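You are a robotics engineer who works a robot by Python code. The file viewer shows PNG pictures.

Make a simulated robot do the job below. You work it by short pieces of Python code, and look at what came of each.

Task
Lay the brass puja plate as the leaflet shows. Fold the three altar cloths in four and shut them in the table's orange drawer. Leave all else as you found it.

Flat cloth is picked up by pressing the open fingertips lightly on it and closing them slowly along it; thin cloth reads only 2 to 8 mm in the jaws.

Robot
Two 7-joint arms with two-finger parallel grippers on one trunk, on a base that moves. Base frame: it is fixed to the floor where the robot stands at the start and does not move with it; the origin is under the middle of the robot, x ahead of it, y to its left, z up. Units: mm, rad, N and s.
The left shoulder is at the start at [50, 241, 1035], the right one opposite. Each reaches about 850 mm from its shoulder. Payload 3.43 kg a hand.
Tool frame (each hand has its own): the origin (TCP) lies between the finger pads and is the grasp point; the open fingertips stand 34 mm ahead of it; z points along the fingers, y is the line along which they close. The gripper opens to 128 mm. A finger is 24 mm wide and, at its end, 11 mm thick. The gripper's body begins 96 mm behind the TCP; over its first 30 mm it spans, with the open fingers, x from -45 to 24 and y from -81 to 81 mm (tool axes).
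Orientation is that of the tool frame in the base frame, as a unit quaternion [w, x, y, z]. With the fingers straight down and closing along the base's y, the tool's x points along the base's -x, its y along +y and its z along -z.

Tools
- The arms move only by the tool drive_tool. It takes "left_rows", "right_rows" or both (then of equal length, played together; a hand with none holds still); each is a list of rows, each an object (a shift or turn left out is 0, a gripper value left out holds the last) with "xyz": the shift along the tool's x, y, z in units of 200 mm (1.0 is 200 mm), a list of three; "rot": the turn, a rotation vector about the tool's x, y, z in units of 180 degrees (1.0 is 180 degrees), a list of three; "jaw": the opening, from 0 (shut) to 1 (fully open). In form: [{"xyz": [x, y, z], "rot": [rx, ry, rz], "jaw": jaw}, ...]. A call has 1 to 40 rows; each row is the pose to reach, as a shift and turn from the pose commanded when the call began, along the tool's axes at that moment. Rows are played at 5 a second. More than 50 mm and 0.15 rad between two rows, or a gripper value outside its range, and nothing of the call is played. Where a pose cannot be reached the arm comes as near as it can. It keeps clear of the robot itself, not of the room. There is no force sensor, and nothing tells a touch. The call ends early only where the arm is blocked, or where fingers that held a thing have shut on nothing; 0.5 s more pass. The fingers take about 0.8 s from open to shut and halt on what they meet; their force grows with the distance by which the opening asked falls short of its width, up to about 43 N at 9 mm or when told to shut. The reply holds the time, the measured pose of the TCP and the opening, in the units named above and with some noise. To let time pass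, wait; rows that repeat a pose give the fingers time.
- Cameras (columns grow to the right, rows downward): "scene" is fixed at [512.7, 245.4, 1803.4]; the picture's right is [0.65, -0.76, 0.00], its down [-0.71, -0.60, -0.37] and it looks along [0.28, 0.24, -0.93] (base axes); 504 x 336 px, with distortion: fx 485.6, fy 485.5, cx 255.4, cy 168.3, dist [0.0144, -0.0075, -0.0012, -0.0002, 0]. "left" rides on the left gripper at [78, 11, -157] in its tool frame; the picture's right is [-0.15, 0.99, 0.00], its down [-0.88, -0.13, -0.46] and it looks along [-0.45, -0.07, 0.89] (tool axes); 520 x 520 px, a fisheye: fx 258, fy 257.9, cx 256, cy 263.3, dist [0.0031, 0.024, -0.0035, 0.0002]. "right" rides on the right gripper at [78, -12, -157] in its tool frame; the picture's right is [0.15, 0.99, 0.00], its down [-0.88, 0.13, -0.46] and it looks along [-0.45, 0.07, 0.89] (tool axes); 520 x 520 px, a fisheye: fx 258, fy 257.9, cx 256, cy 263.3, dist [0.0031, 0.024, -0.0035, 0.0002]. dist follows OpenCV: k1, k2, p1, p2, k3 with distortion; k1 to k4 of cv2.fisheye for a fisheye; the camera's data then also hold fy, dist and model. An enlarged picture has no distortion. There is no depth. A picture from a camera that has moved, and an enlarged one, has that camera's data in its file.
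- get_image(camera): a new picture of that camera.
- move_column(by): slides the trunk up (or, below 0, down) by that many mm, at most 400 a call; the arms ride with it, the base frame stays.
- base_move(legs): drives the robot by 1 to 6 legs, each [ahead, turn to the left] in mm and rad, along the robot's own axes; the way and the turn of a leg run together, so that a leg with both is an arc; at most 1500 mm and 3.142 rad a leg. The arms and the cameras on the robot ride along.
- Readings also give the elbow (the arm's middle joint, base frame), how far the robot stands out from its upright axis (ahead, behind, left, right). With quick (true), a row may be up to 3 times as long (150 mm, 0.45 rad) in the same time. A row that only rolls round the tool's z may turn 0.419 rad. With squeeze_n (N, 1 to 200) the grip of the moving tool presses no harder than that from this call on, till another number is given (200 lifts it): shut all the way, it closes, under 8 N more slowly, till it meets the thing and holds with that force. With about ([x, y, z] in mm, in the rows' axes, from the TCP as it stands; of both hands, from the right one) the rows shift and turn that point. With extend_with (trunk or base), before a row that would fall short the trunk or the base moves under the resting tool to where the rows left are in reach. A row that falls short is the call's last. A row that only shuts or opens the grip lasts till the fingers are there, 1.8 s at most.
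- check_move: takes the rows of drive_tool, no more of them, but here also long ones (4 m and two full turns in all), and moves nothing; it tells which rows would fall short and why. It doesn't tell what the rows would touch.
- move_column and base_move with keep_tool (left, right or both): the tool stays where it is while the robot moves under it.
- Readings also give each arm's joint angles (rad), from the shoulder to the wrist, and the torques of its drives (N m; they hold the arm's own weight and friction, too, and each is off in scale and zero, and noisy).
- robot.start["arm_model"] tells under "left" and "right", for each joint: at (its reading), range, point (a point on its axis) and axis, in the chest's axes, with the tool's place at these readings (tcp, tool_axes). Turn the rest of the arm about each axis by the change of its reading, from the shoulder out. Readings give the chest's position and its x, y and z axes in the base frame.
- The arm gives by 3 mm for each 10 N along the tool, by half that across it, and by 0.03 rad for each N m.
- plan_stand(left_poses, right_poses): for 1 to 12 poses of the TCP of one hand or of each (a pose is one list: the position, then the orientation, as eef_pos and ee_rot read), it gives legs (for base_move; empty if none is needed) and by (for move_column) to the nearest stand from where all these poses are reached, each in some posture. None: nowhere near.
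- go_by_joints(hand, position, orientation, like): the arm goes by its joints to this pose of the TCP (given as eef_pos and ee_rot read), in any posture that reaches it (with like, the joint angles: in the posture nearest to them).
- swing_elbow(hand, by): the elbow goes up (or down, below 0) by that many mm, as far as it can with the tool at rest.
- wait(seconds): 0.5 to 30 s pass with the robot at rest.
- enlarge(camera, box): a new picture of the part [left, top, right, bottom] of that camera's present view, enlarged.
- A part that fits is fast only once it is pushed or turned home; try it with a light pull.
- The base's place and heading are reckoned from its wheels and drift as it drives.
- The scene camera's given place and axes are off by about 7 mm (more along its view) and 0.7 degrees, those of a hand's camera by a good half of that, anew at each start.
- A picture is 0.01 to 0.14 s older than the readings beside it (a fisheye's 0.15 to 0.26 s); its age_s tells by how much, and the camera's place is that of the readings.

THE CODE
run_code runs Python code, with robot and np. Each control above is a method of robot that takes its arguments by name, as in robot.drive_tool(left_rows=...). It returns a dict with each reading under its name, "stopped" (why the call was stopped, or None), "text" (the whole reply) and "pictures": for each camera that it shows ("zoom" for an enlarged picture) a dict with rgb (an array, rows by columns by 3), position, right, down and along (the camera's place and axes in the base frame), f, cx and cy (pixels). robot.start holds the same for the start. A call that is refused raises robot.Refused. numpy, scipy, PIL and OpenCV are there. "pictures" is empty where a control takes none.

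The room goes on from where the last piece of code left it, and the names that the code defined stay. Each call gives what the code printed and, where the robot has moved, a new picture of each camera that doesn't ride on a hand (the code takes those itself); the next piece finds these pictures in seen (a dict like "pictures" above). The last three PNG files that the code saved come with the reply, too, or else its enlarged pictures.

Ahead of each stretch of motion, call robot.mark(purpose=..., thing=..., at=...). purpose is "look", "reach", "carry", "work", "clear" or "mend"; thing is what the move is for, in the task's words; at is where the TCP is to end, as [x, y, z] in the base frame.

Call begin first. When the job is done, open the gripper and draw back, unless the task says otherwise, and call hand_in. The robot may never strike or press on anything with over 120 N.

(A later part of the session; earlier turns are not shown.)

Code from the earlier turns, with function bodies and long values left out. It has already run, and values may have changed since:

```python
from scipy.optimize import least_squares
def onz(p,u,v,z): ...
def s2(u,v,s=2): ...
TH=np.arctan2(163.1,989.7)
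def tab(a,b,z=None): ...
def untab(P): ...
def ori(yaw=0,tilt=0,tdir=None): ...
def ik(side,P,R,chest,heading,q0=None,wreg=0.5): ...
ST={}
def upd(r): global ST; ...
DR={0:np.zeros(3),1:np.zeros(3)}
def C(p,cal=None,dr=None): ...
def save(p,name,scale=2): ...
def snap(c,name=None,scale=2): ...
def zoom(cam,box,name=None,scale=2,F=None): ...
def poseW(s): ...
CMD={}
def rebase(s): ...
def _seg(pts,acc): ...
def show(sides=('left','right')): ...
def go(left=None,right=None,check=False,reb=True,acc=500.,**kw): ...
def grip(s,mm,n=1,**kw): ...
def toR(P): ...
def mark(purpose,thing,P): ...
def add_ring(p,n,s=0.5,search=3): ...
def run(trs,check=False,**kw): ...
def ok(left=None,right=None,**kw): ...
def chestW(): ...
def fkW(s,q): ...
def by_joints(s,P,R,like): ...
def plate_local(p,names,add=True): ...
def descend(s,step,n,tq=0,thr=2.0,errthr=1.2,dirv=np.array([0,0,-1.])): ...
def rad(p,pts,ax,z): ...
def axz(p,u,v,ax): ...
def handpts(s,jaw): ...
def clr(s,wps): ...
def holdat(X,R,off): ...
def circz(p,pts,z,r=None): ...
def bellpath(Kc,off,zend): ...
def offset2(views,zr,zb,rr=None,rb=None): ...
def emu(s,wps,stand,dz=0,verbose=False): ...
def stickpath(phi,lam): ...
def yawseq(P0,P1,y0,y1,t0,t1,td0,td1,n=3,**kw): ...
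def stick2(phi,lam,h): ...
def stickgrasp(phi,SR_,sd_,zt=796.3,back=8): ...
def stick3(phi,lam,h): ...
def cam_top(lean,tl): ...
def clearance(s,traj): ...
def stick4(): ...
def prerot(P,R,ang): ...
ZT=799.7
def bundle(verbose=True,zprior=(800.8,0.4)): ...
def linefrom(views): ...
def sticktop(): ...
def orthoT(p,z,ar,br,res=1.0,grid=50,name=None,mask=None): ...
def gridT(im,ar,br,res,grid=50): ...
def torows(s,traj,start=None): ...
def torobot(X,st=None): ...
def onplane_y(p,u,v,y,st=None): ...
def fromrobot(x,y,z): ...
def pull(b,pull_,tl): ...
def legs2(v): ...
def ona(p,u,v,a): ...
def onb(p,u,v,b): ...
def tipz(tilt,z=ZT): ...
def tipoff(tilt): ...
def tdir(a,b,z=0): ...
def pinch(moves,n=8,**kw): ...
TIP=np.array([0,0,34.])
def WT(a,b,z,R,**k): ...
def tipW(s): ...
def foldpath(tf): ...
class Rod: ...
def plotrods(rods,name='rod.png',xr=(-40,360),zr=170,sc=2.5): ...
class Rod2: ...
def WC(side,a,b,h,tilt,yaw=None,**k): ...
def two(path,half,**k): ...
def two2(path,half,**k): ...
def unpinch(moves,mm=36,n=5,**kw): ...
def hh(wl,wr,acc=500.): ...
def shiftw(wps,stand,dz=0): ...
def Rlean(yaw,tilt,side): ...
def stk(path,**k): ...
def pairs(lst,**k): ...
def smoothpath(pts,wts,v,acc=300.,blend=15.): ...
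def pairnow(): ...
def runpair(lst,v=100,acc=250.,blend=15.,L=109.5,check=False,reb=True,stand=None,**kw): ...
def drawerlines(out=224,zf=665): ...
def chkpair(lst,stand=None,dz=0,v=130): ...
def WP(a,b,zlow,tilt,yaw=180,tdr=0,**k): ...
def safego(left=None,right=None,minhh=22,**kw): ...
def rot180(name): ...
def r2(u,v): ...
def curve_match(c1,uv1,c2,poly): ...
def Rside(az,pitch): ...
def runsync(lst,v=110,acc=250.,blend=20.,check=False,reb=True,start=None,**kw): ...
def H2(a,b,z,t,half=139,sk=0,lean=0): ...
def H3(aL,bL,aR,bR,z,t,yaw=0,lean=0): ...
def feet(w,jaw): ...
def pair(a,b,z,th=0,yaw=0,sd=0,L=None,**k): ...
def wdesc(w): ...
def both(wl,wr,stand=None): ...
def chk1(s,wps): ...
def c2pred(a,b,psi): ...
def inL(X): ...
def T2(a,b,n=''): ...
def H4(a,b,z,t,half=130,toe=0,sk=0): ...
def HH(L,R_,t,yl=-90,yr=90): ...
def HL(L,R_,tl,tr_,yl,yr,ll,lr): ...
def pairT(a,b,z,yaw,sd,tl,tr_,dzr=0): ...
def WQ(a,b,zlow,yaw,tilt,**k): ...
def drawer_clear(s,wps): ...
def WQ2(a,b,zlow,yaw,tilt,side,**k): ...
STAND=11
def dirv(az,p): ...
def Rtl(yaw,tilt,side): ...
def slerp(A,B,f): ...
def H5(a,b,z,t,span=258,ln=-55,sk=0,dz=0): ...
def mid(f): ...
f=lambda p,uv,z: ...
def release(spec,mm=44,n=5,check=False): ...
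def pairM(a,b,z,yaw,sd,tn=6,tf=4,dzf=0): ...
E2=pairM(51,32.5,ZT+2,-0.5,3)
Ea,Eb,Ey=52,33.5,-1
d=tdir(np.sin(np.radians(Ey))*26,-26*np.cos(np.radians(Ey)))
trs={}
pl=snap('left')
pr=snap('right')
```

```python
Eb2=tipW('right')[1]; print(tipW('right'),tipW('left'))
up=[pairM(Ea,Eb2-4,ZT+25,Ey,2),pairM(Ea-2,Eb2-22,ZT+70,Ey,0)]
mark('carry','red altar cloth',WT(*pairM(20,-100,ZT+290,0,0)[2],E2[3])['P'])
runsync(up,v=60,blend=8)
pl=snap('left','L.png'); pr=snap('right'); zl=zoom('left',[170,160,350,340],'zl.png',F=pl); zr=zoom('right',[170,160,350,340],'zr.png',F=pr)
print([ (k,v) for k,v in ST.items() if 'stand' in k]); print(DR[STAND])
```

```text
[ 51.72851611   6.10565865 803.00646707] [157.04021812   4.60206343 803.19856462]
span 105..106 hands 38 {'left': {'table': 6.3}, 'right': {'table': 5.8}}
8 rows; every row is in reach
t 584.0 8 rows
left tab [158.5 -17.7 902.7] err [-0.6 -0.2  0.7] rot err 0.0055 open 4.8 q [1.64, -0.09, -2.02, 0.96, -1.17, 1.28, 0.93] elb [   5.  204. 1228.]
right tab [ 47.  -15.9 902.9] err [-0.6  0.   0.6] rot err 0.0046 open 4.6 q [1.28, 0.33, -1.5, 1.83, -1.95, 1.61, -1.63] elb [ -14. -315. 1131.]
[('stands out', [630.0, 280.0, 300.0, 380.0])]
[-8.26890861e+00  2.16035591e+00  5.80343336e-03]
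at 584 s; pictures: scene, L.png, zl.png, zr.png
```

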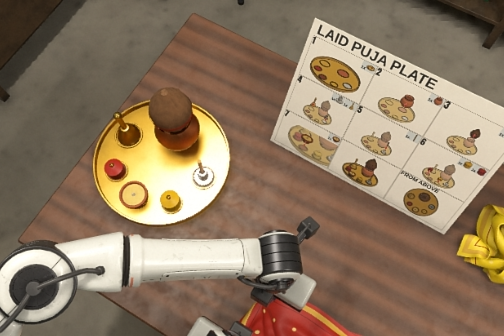

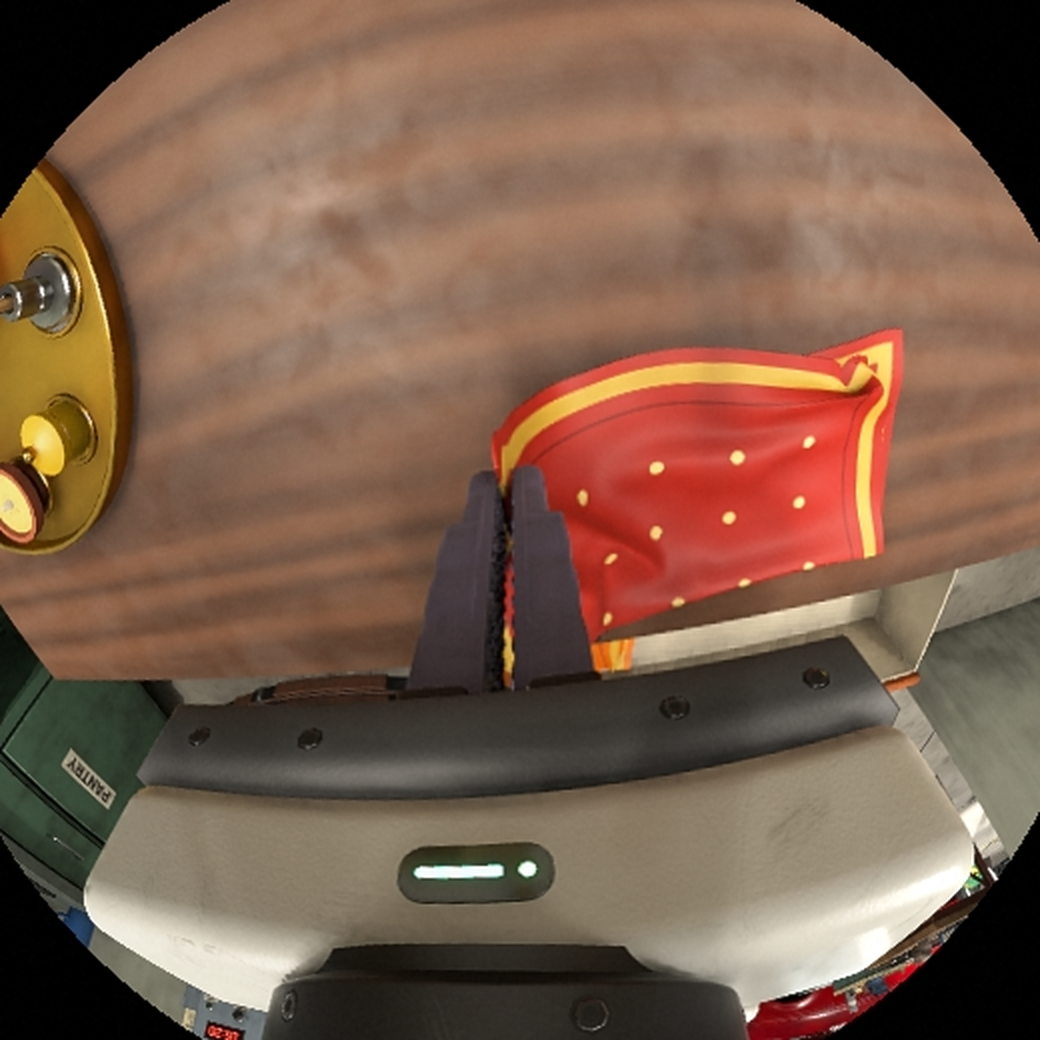

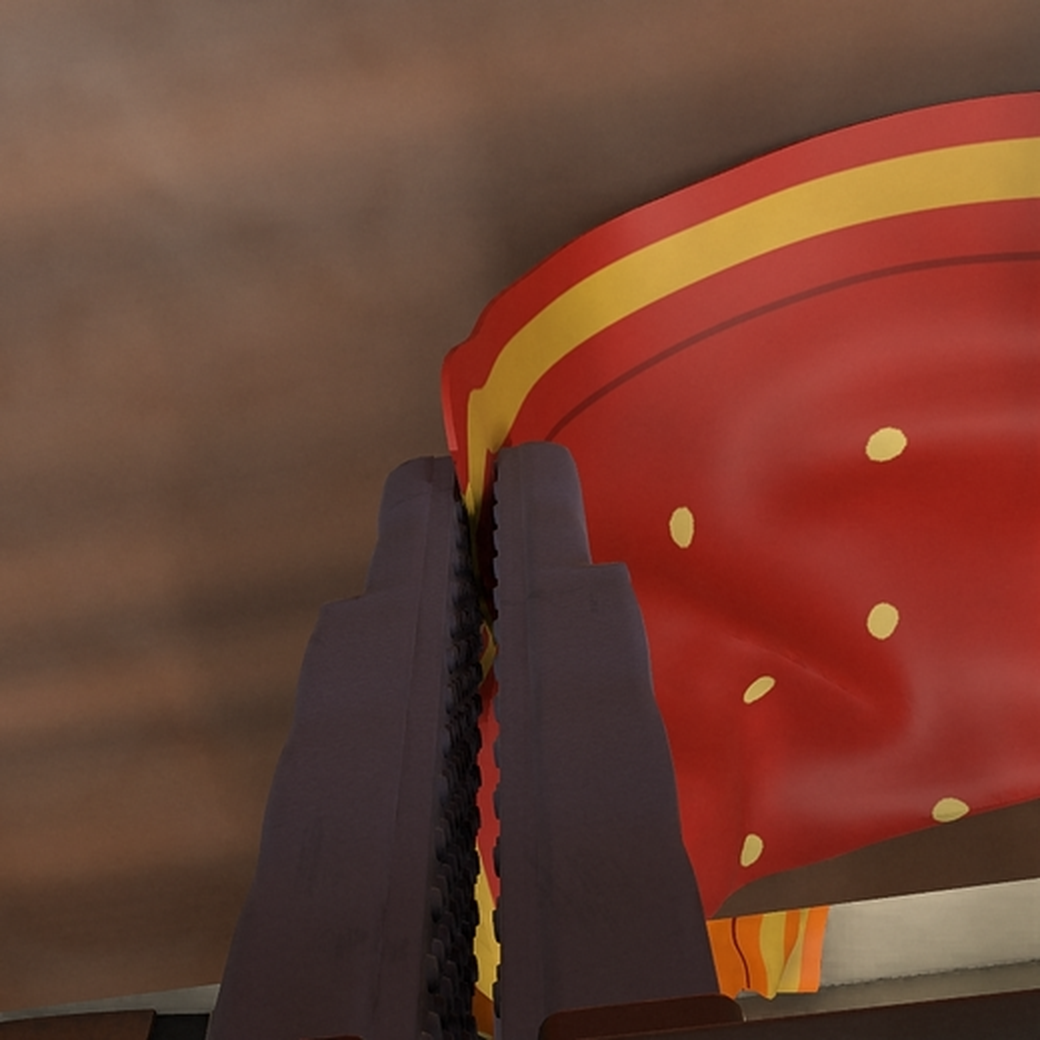

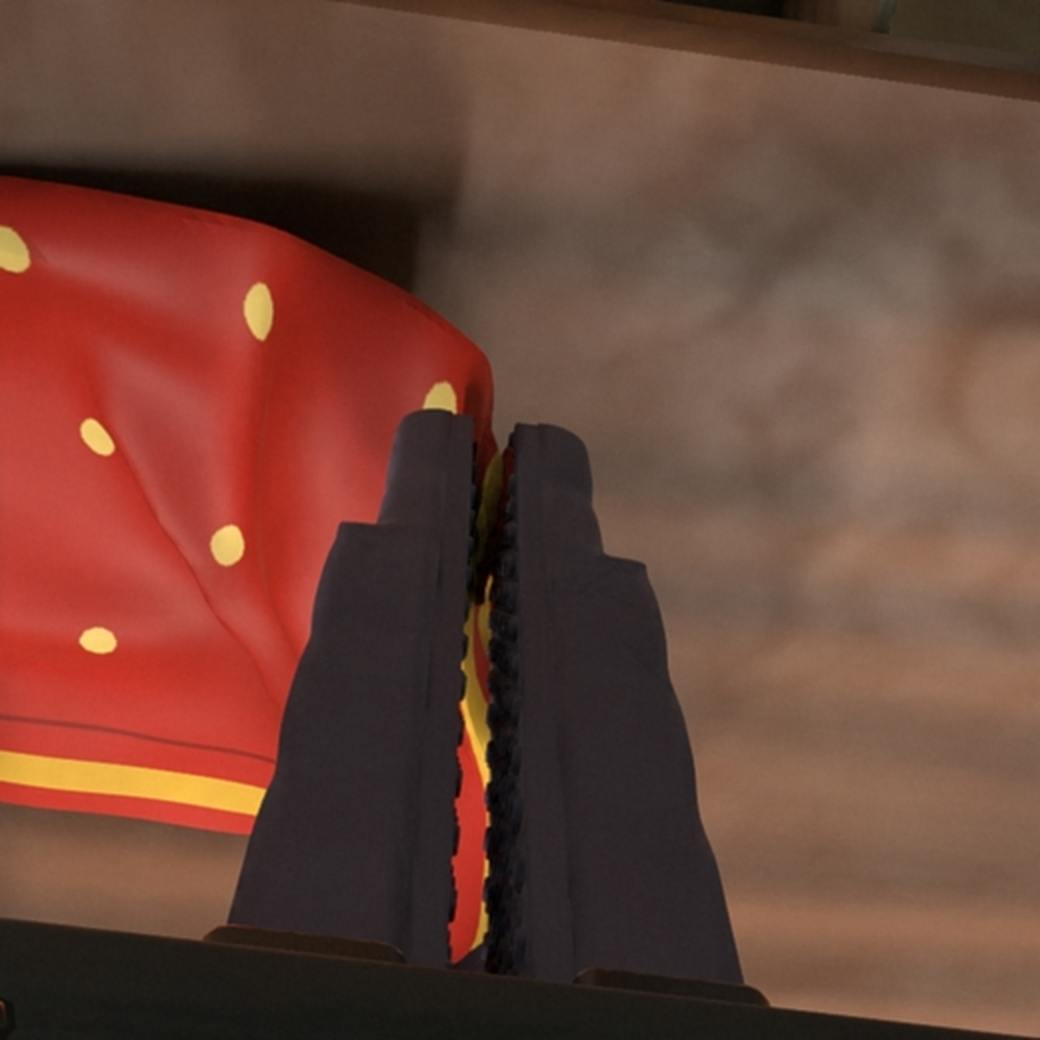

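```python
def chksync(lst,stand=None,dz=0):
    wl=[WT(*x[0],x[1]) for x in lst]; wr=[WT(*x[2],x[3]) for x in lst]
    if stand is not None: wl=shiftw(wl,stand,dz); wr=shiftw(wr,stand,dz)
    rebase('left'); rebase('right')
    t=robot.check_move(left_rows=torows('left',[(w['P'],w['R'],0) for w in wl]),right_rows=torows('right',[(w['P'],w['R'],0) for w in wr]))['text']
    return ' | '.join(l[:170] for l in t.split('\n'))
def PD(b,z,a=-166,sd=0,yaw=0): return pairM(a,b,z,yaw,sd,3,6)
def dense(lst,k=3):
    out=[]
    for p,q in zip(lst[:-1],lst[1:]):
        for f_ in np.arange(1,k+1)/k: out.append((tuple(np.array(p[0])*(1-f_)+np.array(q[0])*f_),slerp(p[1],q[1],f_),tuple(np.array(p[2])*(1-f_)+np.array(q[2])*f_),slerp(p[3],q[3],f_)))
    return [lst[0]]+out
for b0 in(-190,-216,-240):
    layd=[pairM(-110,b0-30,950,0,0),pairM(-160,b0,1090,0,0),PD(-112,960),PD(-122,920),PD(-200,858),PD(-272,785),PD(-215,735),PD(-160,686),PD(-115,686),PD(-115,850)]
    print(b0,chksync(dense(layd),(-475,b0,0)))
```

```text
-190 every row is in reach
-216 every row is in reach
-240 every row is in reach
at 584 s; pictures: scene
```

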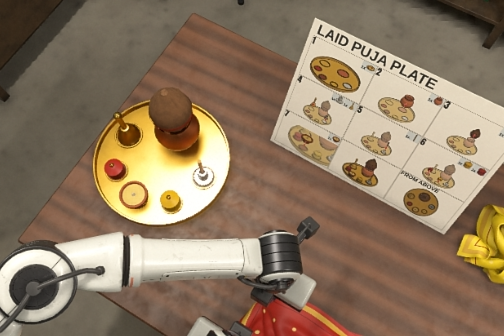

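```python
for b0 in(-200,-225):
    layd=[pairM(-110,b0-30,950,0,0),pairM(-160,b0,1090,0,0),PD(-262,960),PD(-272,920),PD(-350,858),PD(-422,785),PD(-365,735),PD(-310,686),PD(-265,686),PD(-265,850)]
    print(b0,chksync(dense(layd),(-475,b0,0)))
    for tl_ in (45,55):
      for dz in (0,-80):
        Pq=holdat(tab(447,-308,812),ori(190,tl_,10),TIP); c2=tab(-360,b0,1217+dz)
        best=min(ik('right',Pq,ori(190,tl_,10),c2,TH,q0)[1] for q0 in ([1.2,0.5,-1.4,1.0,-1.8,1.4,0.5],[1.0,0.6,-1.2,0.6,-1.0,1.0,0]))
        print('  tilt',tl_,'dz',dz,round(best,1))
```

```text
-200 left hand would fall short: row 13, 14, 15, 16, 17, 18, 19, 20, 21, 22 (row 13: the arm would meet the robot's body; short by 19.0 mm and 0.0 rad; the last pose is in rea
  tilt 45 dz 0 4.4
  tilt 45 dz -80 0.0
  tilt 55 dz 0 0.0
  tilt 55 dz -80 0.0
-225 left hand would fall short: row 14, 15, 16, 17, 18, 19, 20 (row 14: the arm would meet the robot's body; short by 21.0 mm and 0.0 rad; the last pose is in reach with the 
  tilt 45 dz 0 8.5
  tilt 45 dz -80 0.0
  tilt 55 dz 0 0.0
  tilt 55 dz -80 0.0
at 584 s; pictures: scene
```

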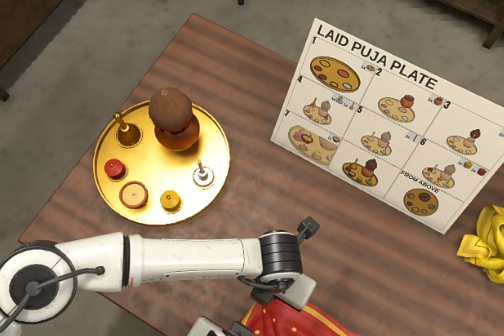

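```python
up=[pairM(48,-75,ZT+170,0,0),pairM(35,-85,ZT+260,0,0),pairM(-20,-50,ZT+292,0,0)]
mark('carry','red altar cloth',WT(*up[-1][2],up[-1][3])['P'])
runsync(up,v=130,blend=25)
pl=snap('left','L.png'); pr=snap('right','R.png'); ps=snap('scene')
```

```text
span 106..106 hands 38 {'left': {}, 'right': {}}
14 rows; every row is in reach
t 587.3 14 rows
left tab [  87.3  -51.  1125.5] err [ 0.4  1.1 -0.1] rot err 0.0077 open 4.8 q [2.05, -0.06, -1.79, 1.16, -0.97, 1.58, 1.14] elb [ -27.  212. 1356.]
right tab [ -24.1  -50.3 1125.6] err [ 0.5  0.4 -0.1] rot err 0.0032 open 4.6 q [1.89, 0.45, -1.38, 2.06, -1.27, 1.72, -1.47] elb [ -29. -350. 1310.]
at 589 s; pictures: scene, L.png, R.png
```

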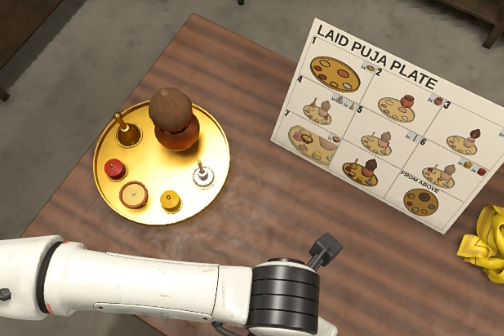

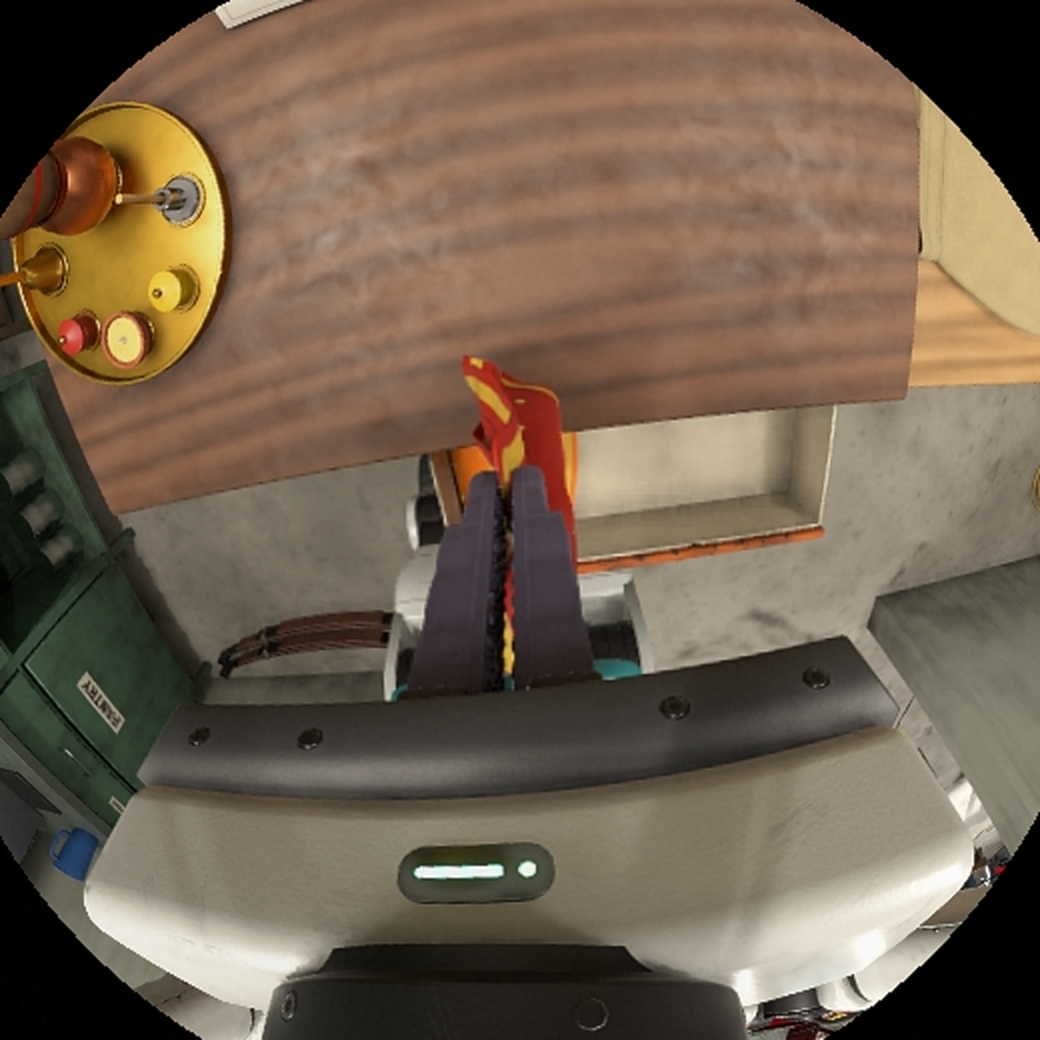

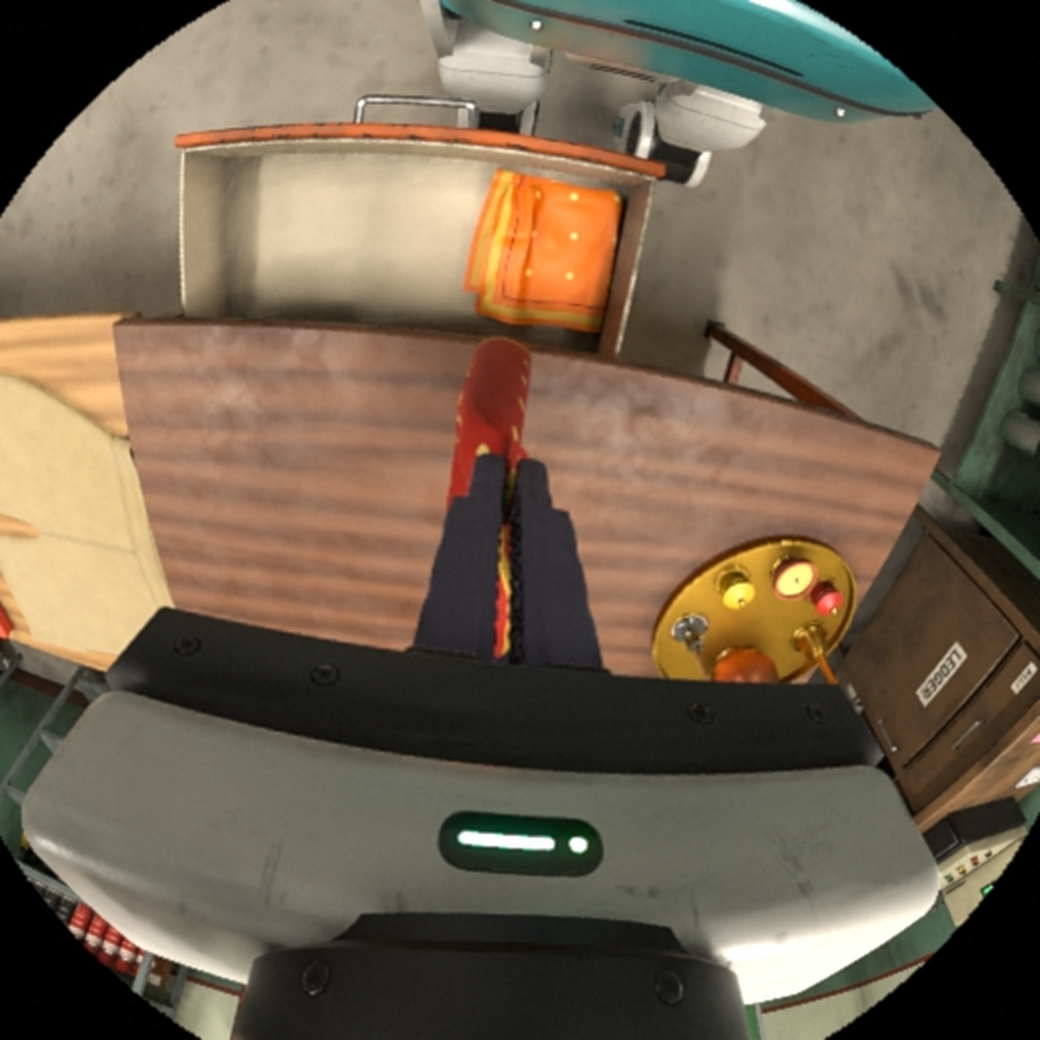

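```python
for uv in [(872,598),(1035,555),(866,628),(900,660),(1030,850),(210,675),(380,672),(205,700),(222,665),(385,625)]: print(uv,f(pl,uv,0))
z_=zoom('left',[400,250,520,440],'zl.png',F=pl)
for nm,uv,z in [('panelR',(177,136),765),('panelL',(666,168),765),('handle',(358,97),708),('handle',(476,102),708),('tableR',(116,322),800),('tableL',(938,448),800)]: print(nm,f(pr,uv,z))
```

```text
(872, 598) [-1131.5 -1281.6     0. ]
(1035, 555) [-1131.  -2329.9     0. ]
(866, 628) [-1297.  -1302.8     0. ]
(900, 660) [-1580.6 -1597.7     0. ]
(1030, 850) [-9140.8 -8398.8    -0. ]
(210, 675) [-1096.2  1408.9     0. ]
(380, 672) [-1124.9   627.1     0. ]
(205, 700) [-1255.2  1541.7     0. ]
(222, 665) [-1040.4  1308.3     0. ]
(385, 625) [-899.2  533.     0. ]
panelR [-208.2 -428.4  765. ]
panelL [-203.7   62.7  765. ]
handle [-247.9 -248.5  708. ]
handle [-248.2 -125.5  708. ]
tableR [ -10.9 -494.5  800. ]
tableL [ -7.7 480.  800. ]
at 590 s; pictures: zl.png
```

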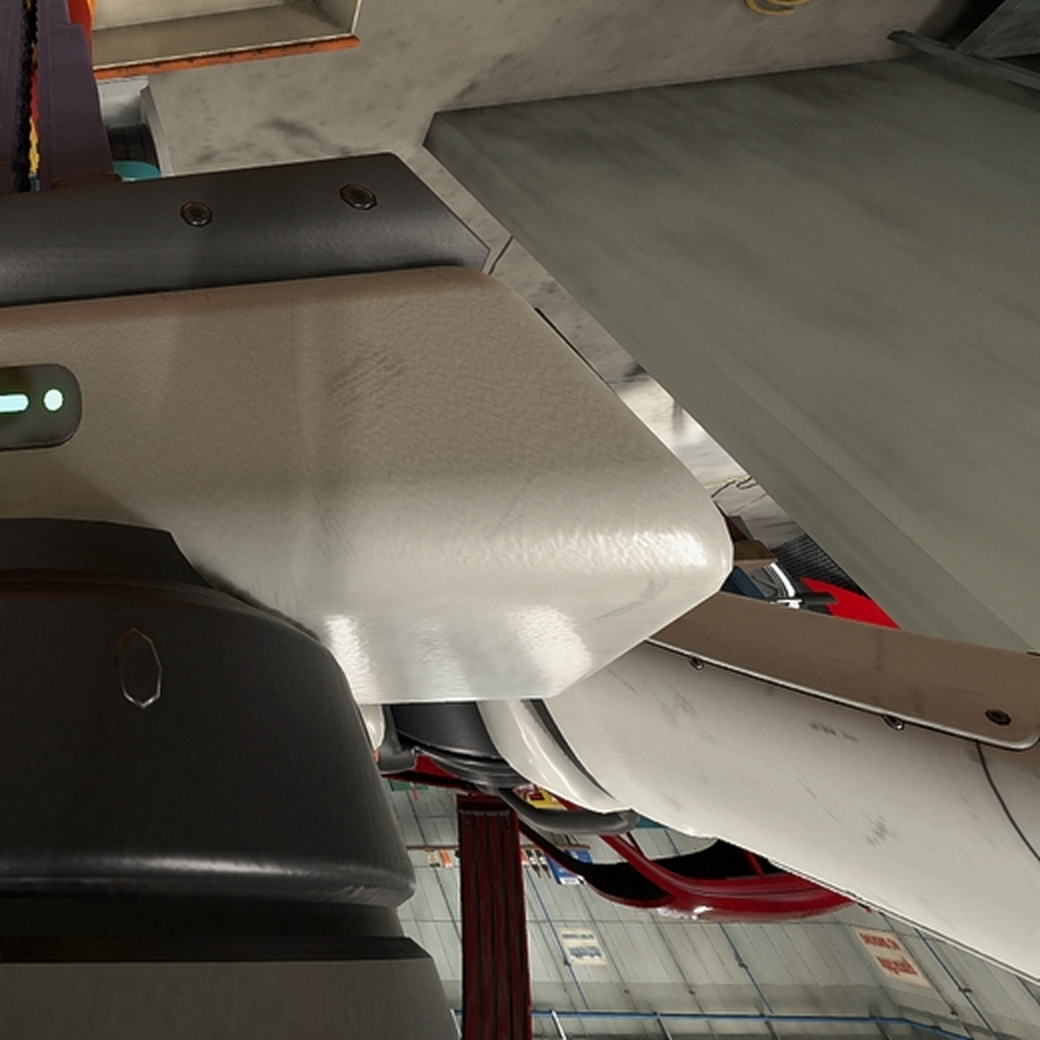

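```python
ref_pr=pr; ref_z1=zoom('right',[70,40,210,180],F=pr); ref_z2=zoom('right',[220,50,360,190],F=pr)
c0,h0=chestW(); print(untab(c0),np.degrees(h0-TH))
legs=[[-175,0],[0,-np.pi/2-(h0-TH)],[174,0],[94.2,np.pi/2]]
mark('carry','red altar cloth',tab(-135,-284,1125))
r=upd(robot.base_move(legs=legs)); print(r['stopped'],r['text'][:600])
STAND=12; DR[12]=DR[11].copy(); rebase('left'); rebase('right'); c1,h1=chestW(); print(untab(c1),np.degrees(h1-TH)); show()
pl=snap('left'); pr=snap('right','R.png'); save(ref_z1,'z1.png',2); save(ref_z2,'z2.png',2)
```

```text
[-359.28033466    8.59410965 1217.        ] 0.4367494421222217
None t: 600.0
left_eef_pos: [484.5, -15.2, 1125.2]
left_ee_rot: [0.0, 0.997, 0.064, -0.034]
left_opening: 3.6
left_joint angles: [2.053, -0.058, -1.794, 1.161, -0.972, 1.585, 1.148]
left_joint torques: [15.17, 2.25, 5.74, -2.26, 0.05, -0.06, 0.14]
left_elbow: [329.0, 233.0, 1356.0]
right_eef_pos: [374.4, -29.3, 1125.0]
right_ee_rot: [0.051, -0.067, 0.996, 0.004]
right_opening: 4.6
right_joint angles: [1.883, 0.449, -1.379, 2.068, -1.267, 1.723, -1.478]
right_joint torques: [11.0, 0.66, 5.45, -1.74, -0.01, -0.01, 0.04]
right_elbow: [403.0, -325.0, 1309.0]
trunk travel left (down, up): [-388.0, 13.0]
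[-467.24489343 -224.25192113 1217.        ] -1.2147313650966776
left tab [ -23.2 -296.5 1125.2] err [0. 0. 0.] rot err 0.0 open 3.6 q [2.05, -0.06, -1.79, 1.16, -0.97, 1.58, 1.15] elb [-131.  -30. 1356.]
right tab [-134.1 -293.2 1125. ] err [0. 0. 0.] rot err 0.0 open 4.6 q [1.88, 0.45, -1.38, 2.07, -1.27, 1.72, -1.48] elb [-149. -592. 1309.]
at 601 s; pictures: scene, R.png, z1.png, z2.png
```

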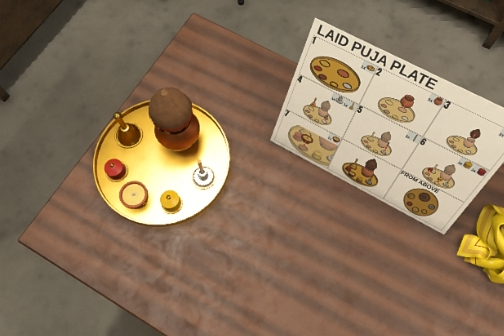

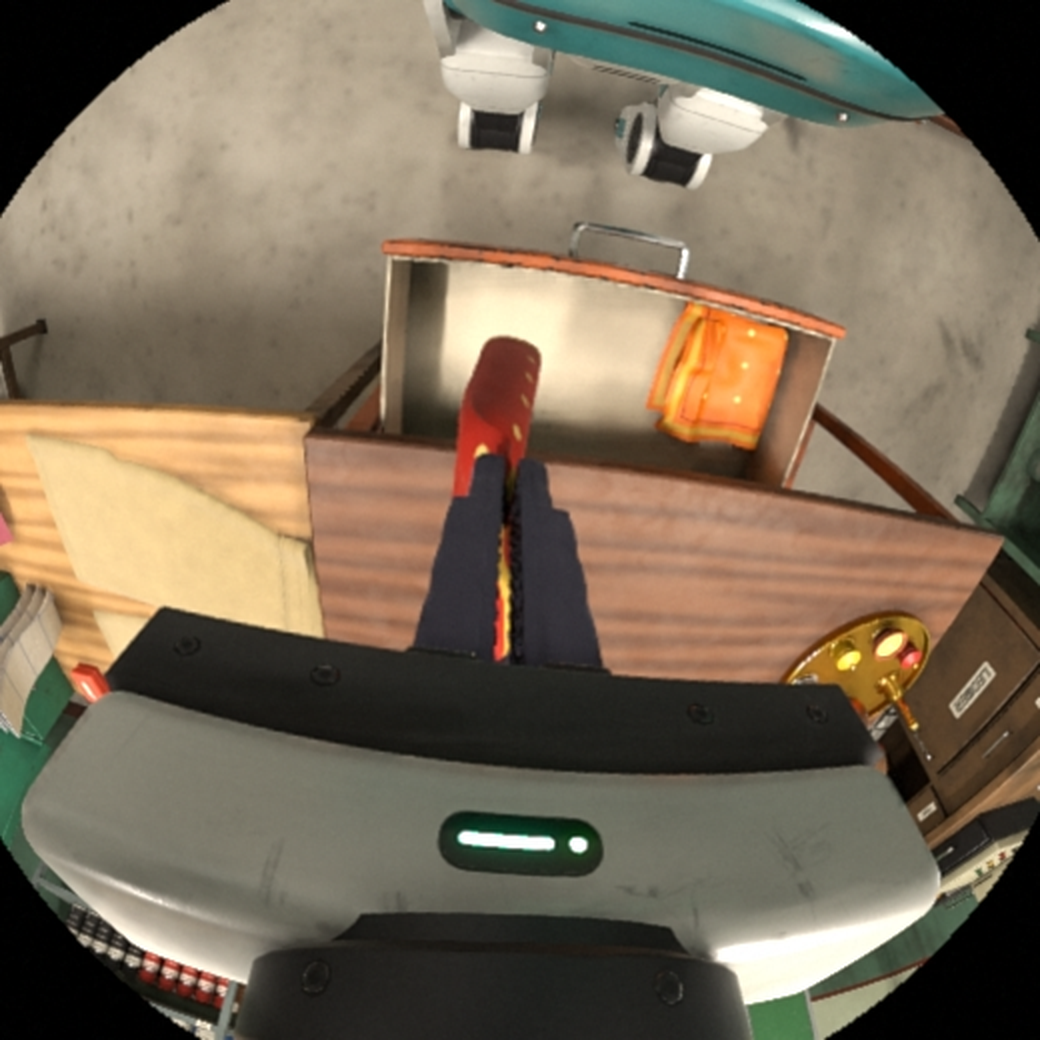

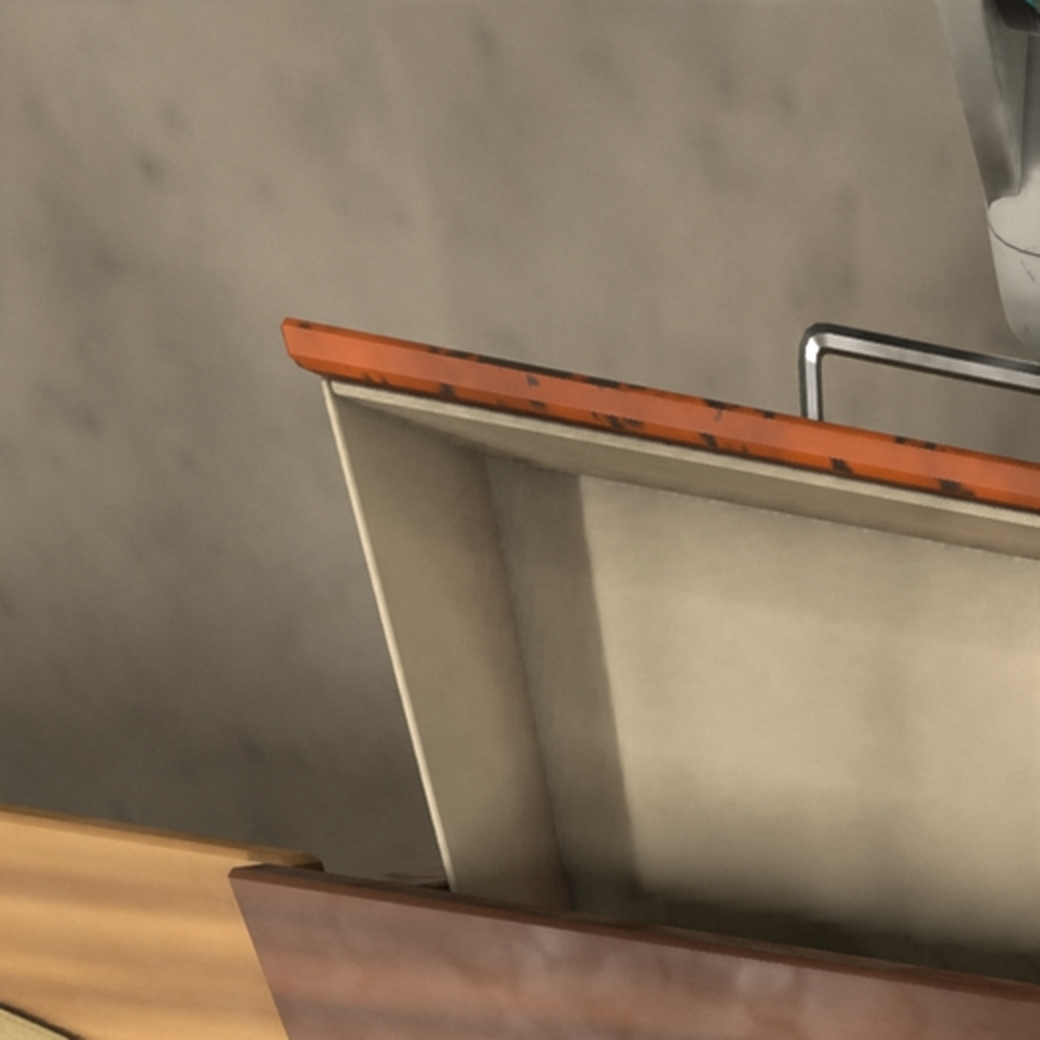

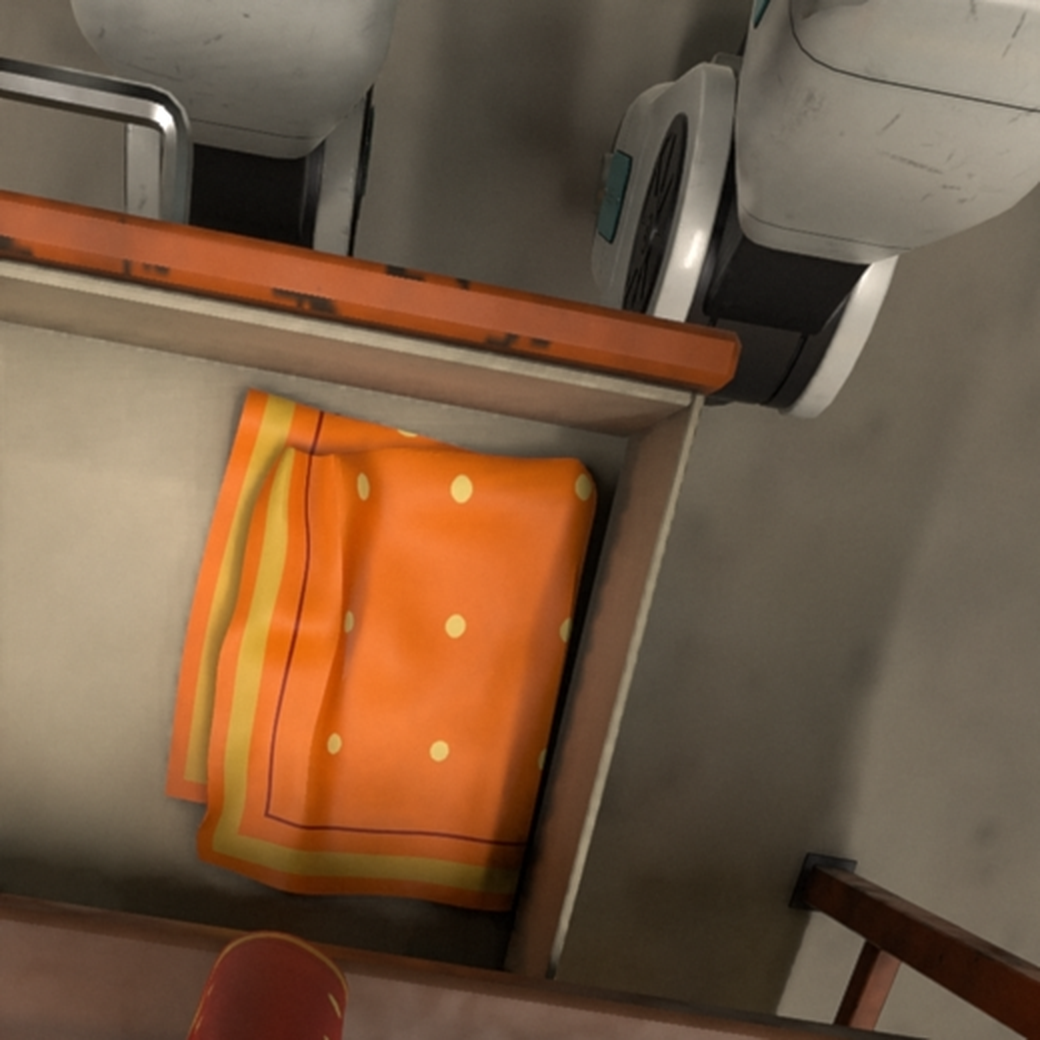

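```python
zl=zoom('left',[190,150,330,290],'zl.png',F=pl); z1=zoom('right',[130,100,270,240],'z1.png',F=pr); z2=zoom('right',[300,120,440,260],'z2.png',F=pr)
```

```text
at 601 s; pictures: zl.png, z1.png, z2.png
```

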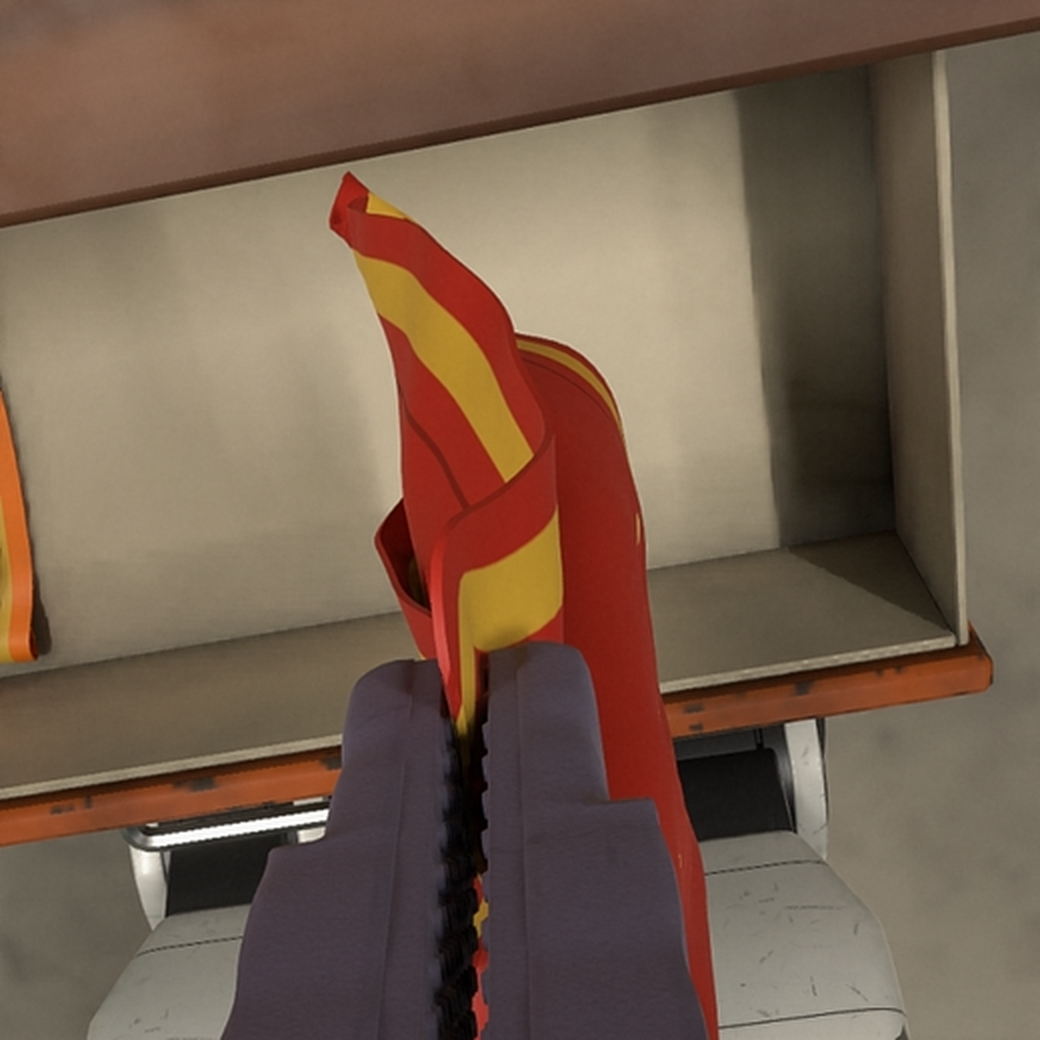

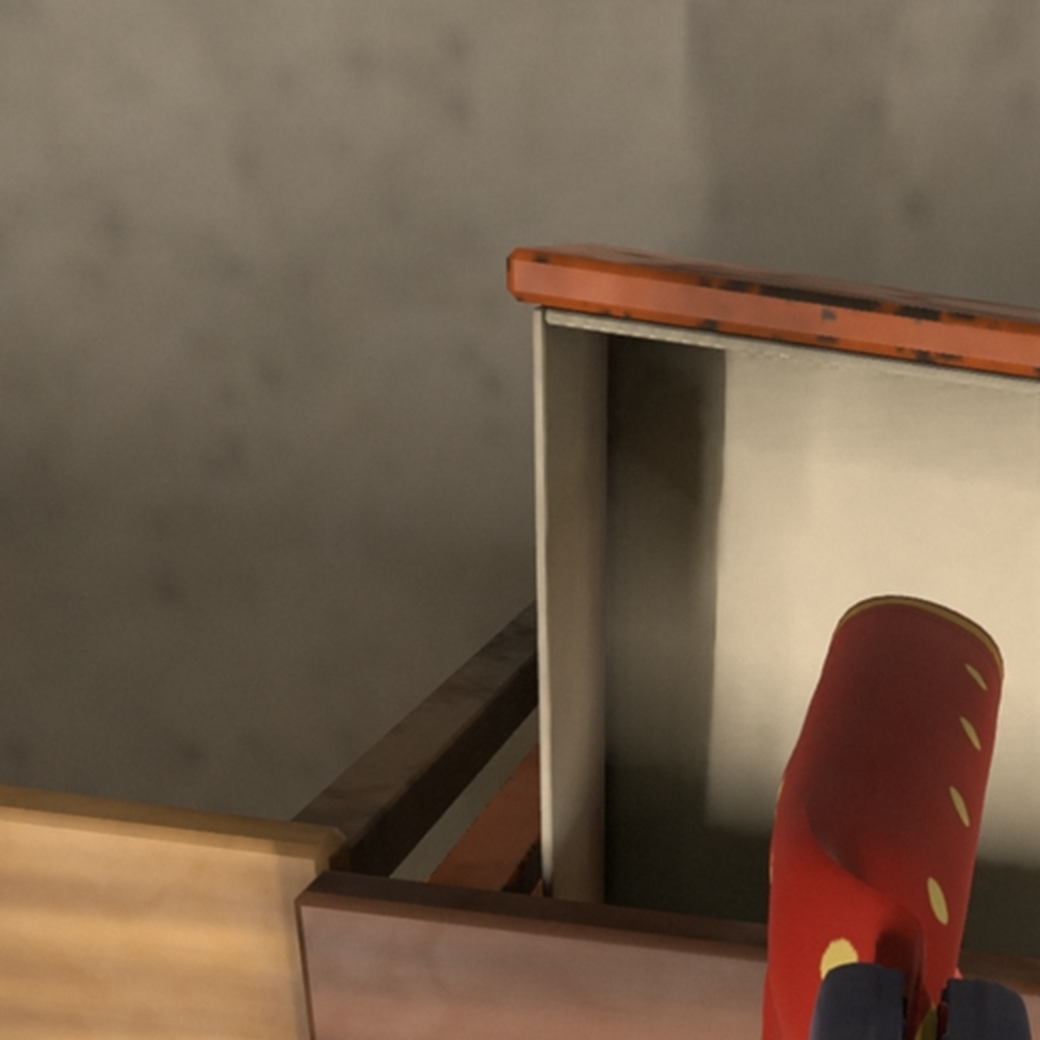

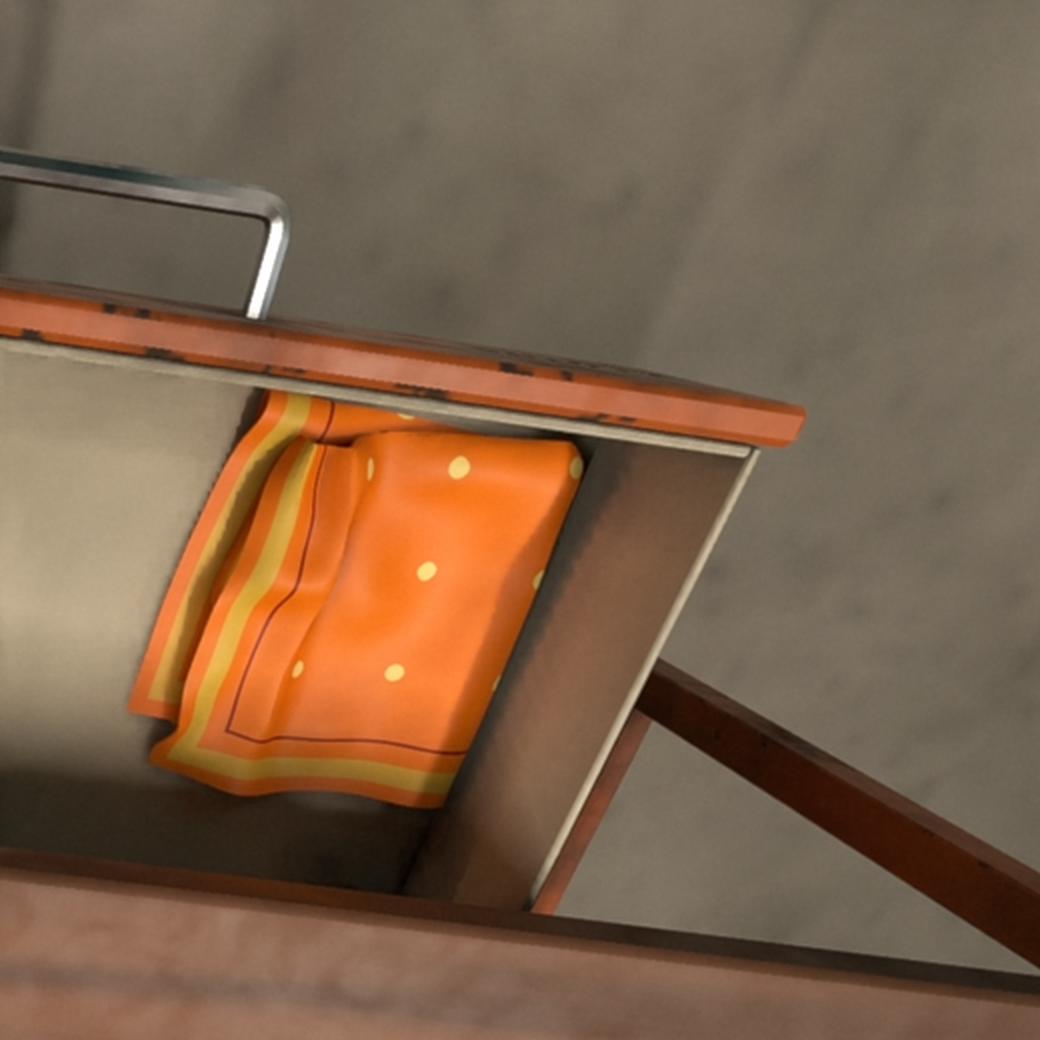

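```python
def reloc(pairs):
    def res(d):
        DR[STAND]=d; out=[]
        for (p,uv),(q,uv2),z in pairs:
            X=onz(C(p),*s2(*uv),z) if p is not None else tab(uv[0],uv[1],z)
            out+=list((onz(C(q),*s2(*uv2),z)-X)[:2])
        return np.array(out)
    d0=DR[STAND].copy(); print('before',res(d0).round(1)); s=least_squares(res,d0,x_scale=[1,1,0.002]); DR[STAND]=s.x; print('after',s.fun.round(1),'DR',s.x,'change',s.x-d0)
    rebase('left'); rebase('right'); c1,h1=chestW(); print(untab(c1).round(1),np.degrees(h1-TH))
reloc([((ref_z1,(333,393)),(z1,(546,322)),760),((ref_z2,(690,404)),(z2,(746,457)),760),((ref_z1,(230,876)),(z1,(299,903)),798),((ref_z2,(455,625)),(z2,(427,571)),670),((ref_z2,(439,750)),(z2,(395,673)),670),((ref_z2,(167,798)),(z2,(129,712)),663)])
print('inner corners',f(z1,(546,322),760),f(z2,(746,457),760),'table corner',f(z1,(299,903),798),'L cam',f(zl,(955,635),760))
print('orange edge',[f(z2,uv,663).tolist() for uv in [(129,712),(180,570),(240,440),(265,395)]], f(z2,(150,760),668))
show()
```

```text
before [ 3.1 -0.4  4.1 -0.6  4.1 -0.2  3.7 -0.7  3.9 -0.2  3.3  0.6]
after [-0.6 -0.1  0.4 -0.4  0.4  0.1  0.  -0.5  0.2  0.  -0.4  0.9] DR [-1.19410126e+01  2.41842243e+00  5.74518530e-03] change [-3.67210396e+00  2.58066523e-01 -5.82480589e-05]
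[-470.8 -223.4 1217. ] -1.2180687330340283
inner corners [-191.2 -420.9  760. ] [-189.1   52.4  760. ] table corner [  -5.8 -501.6  798. ] L cam [-190.1 -420.4  760. ]
orange edge [[-35.6, -114.4, 663.0], [-103.8, -109.4, 663.0], [-160.3, -99.6, 663.0], [-178.7, -94.7, 663.0]] [-14.8 -99.2 668. ]
left tab [ -26.8 -295.7 1125.2] err [0. 0. 0.] rot err 0.0 open 3.6 q [2.05, -0.06, -1.79, 1.16, -0.97, 1.58, 1.15] elb [-131.  -30. 1356.]
right tab [-137.7 -292.3 1125. ] err [0. 0. 0.] rot err 0.0 open 4.6 q [1.88, 0.45, -1.38, 2.07, -1.27, 1.72, -1.48] elb [-149. -592. 1309.]
at 601 s; pictures: none, as the robot has not moved
```

```python
print(tipW('right'),tipW('left'))
for uv in [(838,630),(890,597),(950,610),(1003,670)]: print('near',f(z1,uv,830))
for uv in [(348,173),(331,220),(405,217),(520,335),(580,355),(625,440)]: print('far',f(zl,uv,830))
save(pl,'L.png',2)
```

```text
[-134.26069801 -292.34472042 1091.17811238] [ -29.08894918 -295.43975589 1091.27866613]
near [-128.6 -320.9  830. ]
near [-139.6 -306.8  830. ]
near [-138.3 -289.1  830. ]
near [-123.4 -271.3  830. ]
far [  -6.3 -266.7  830. ]
far [ -16.2 -260.2  830. ]
far [ -18.7 -278.1  830. ]
far [ -52.  -300.9  830. ]
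far [ -59.8 -315.1  830. ]
far [ -83.8 -323.3  830. ]
at 601 s; pictures: L.png
```

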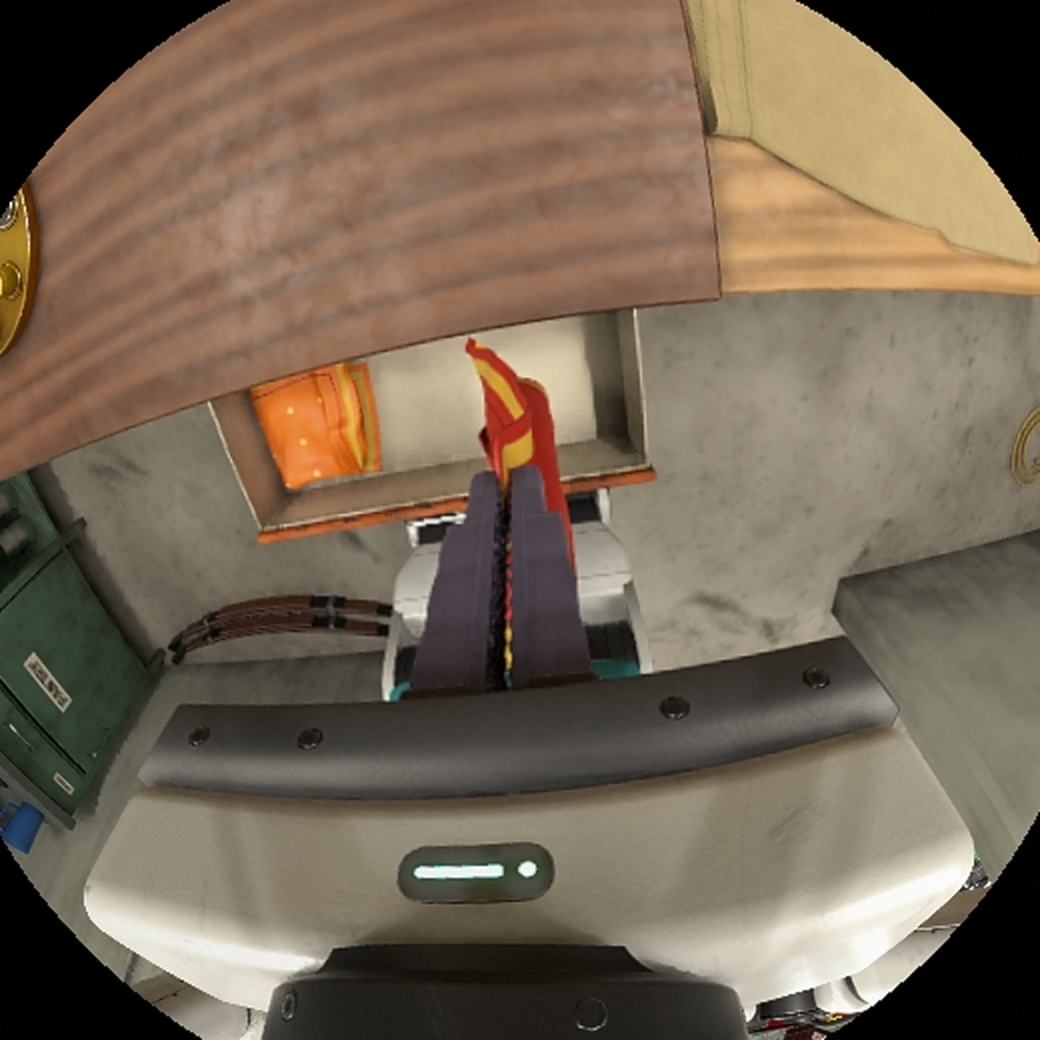

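```python
def PD(b,z,a=-168,sd=0,yaw=0): return pairM(a,b,z,yaw,sd,3,6)
for bs in(-365,-355,-345):
    lay1=[PD(bs+15,1060,a=-160),PD(bs,1000),PD(bs,940),PD(bs+25,912),PD(bs+80,897),PD(-190,897)]
    lay2=[PD(-145,850),PD(-103,785),PD(-160,735),PD(-212,686),PD(-257,686),PD(-257,850)]
    print(bs,chksync(dense(lay1+lay2)))
```

```text
-365 every row is in reach
-355 every row is in reach
-345 every row is in reach
at 601 s; pictures: scene
```

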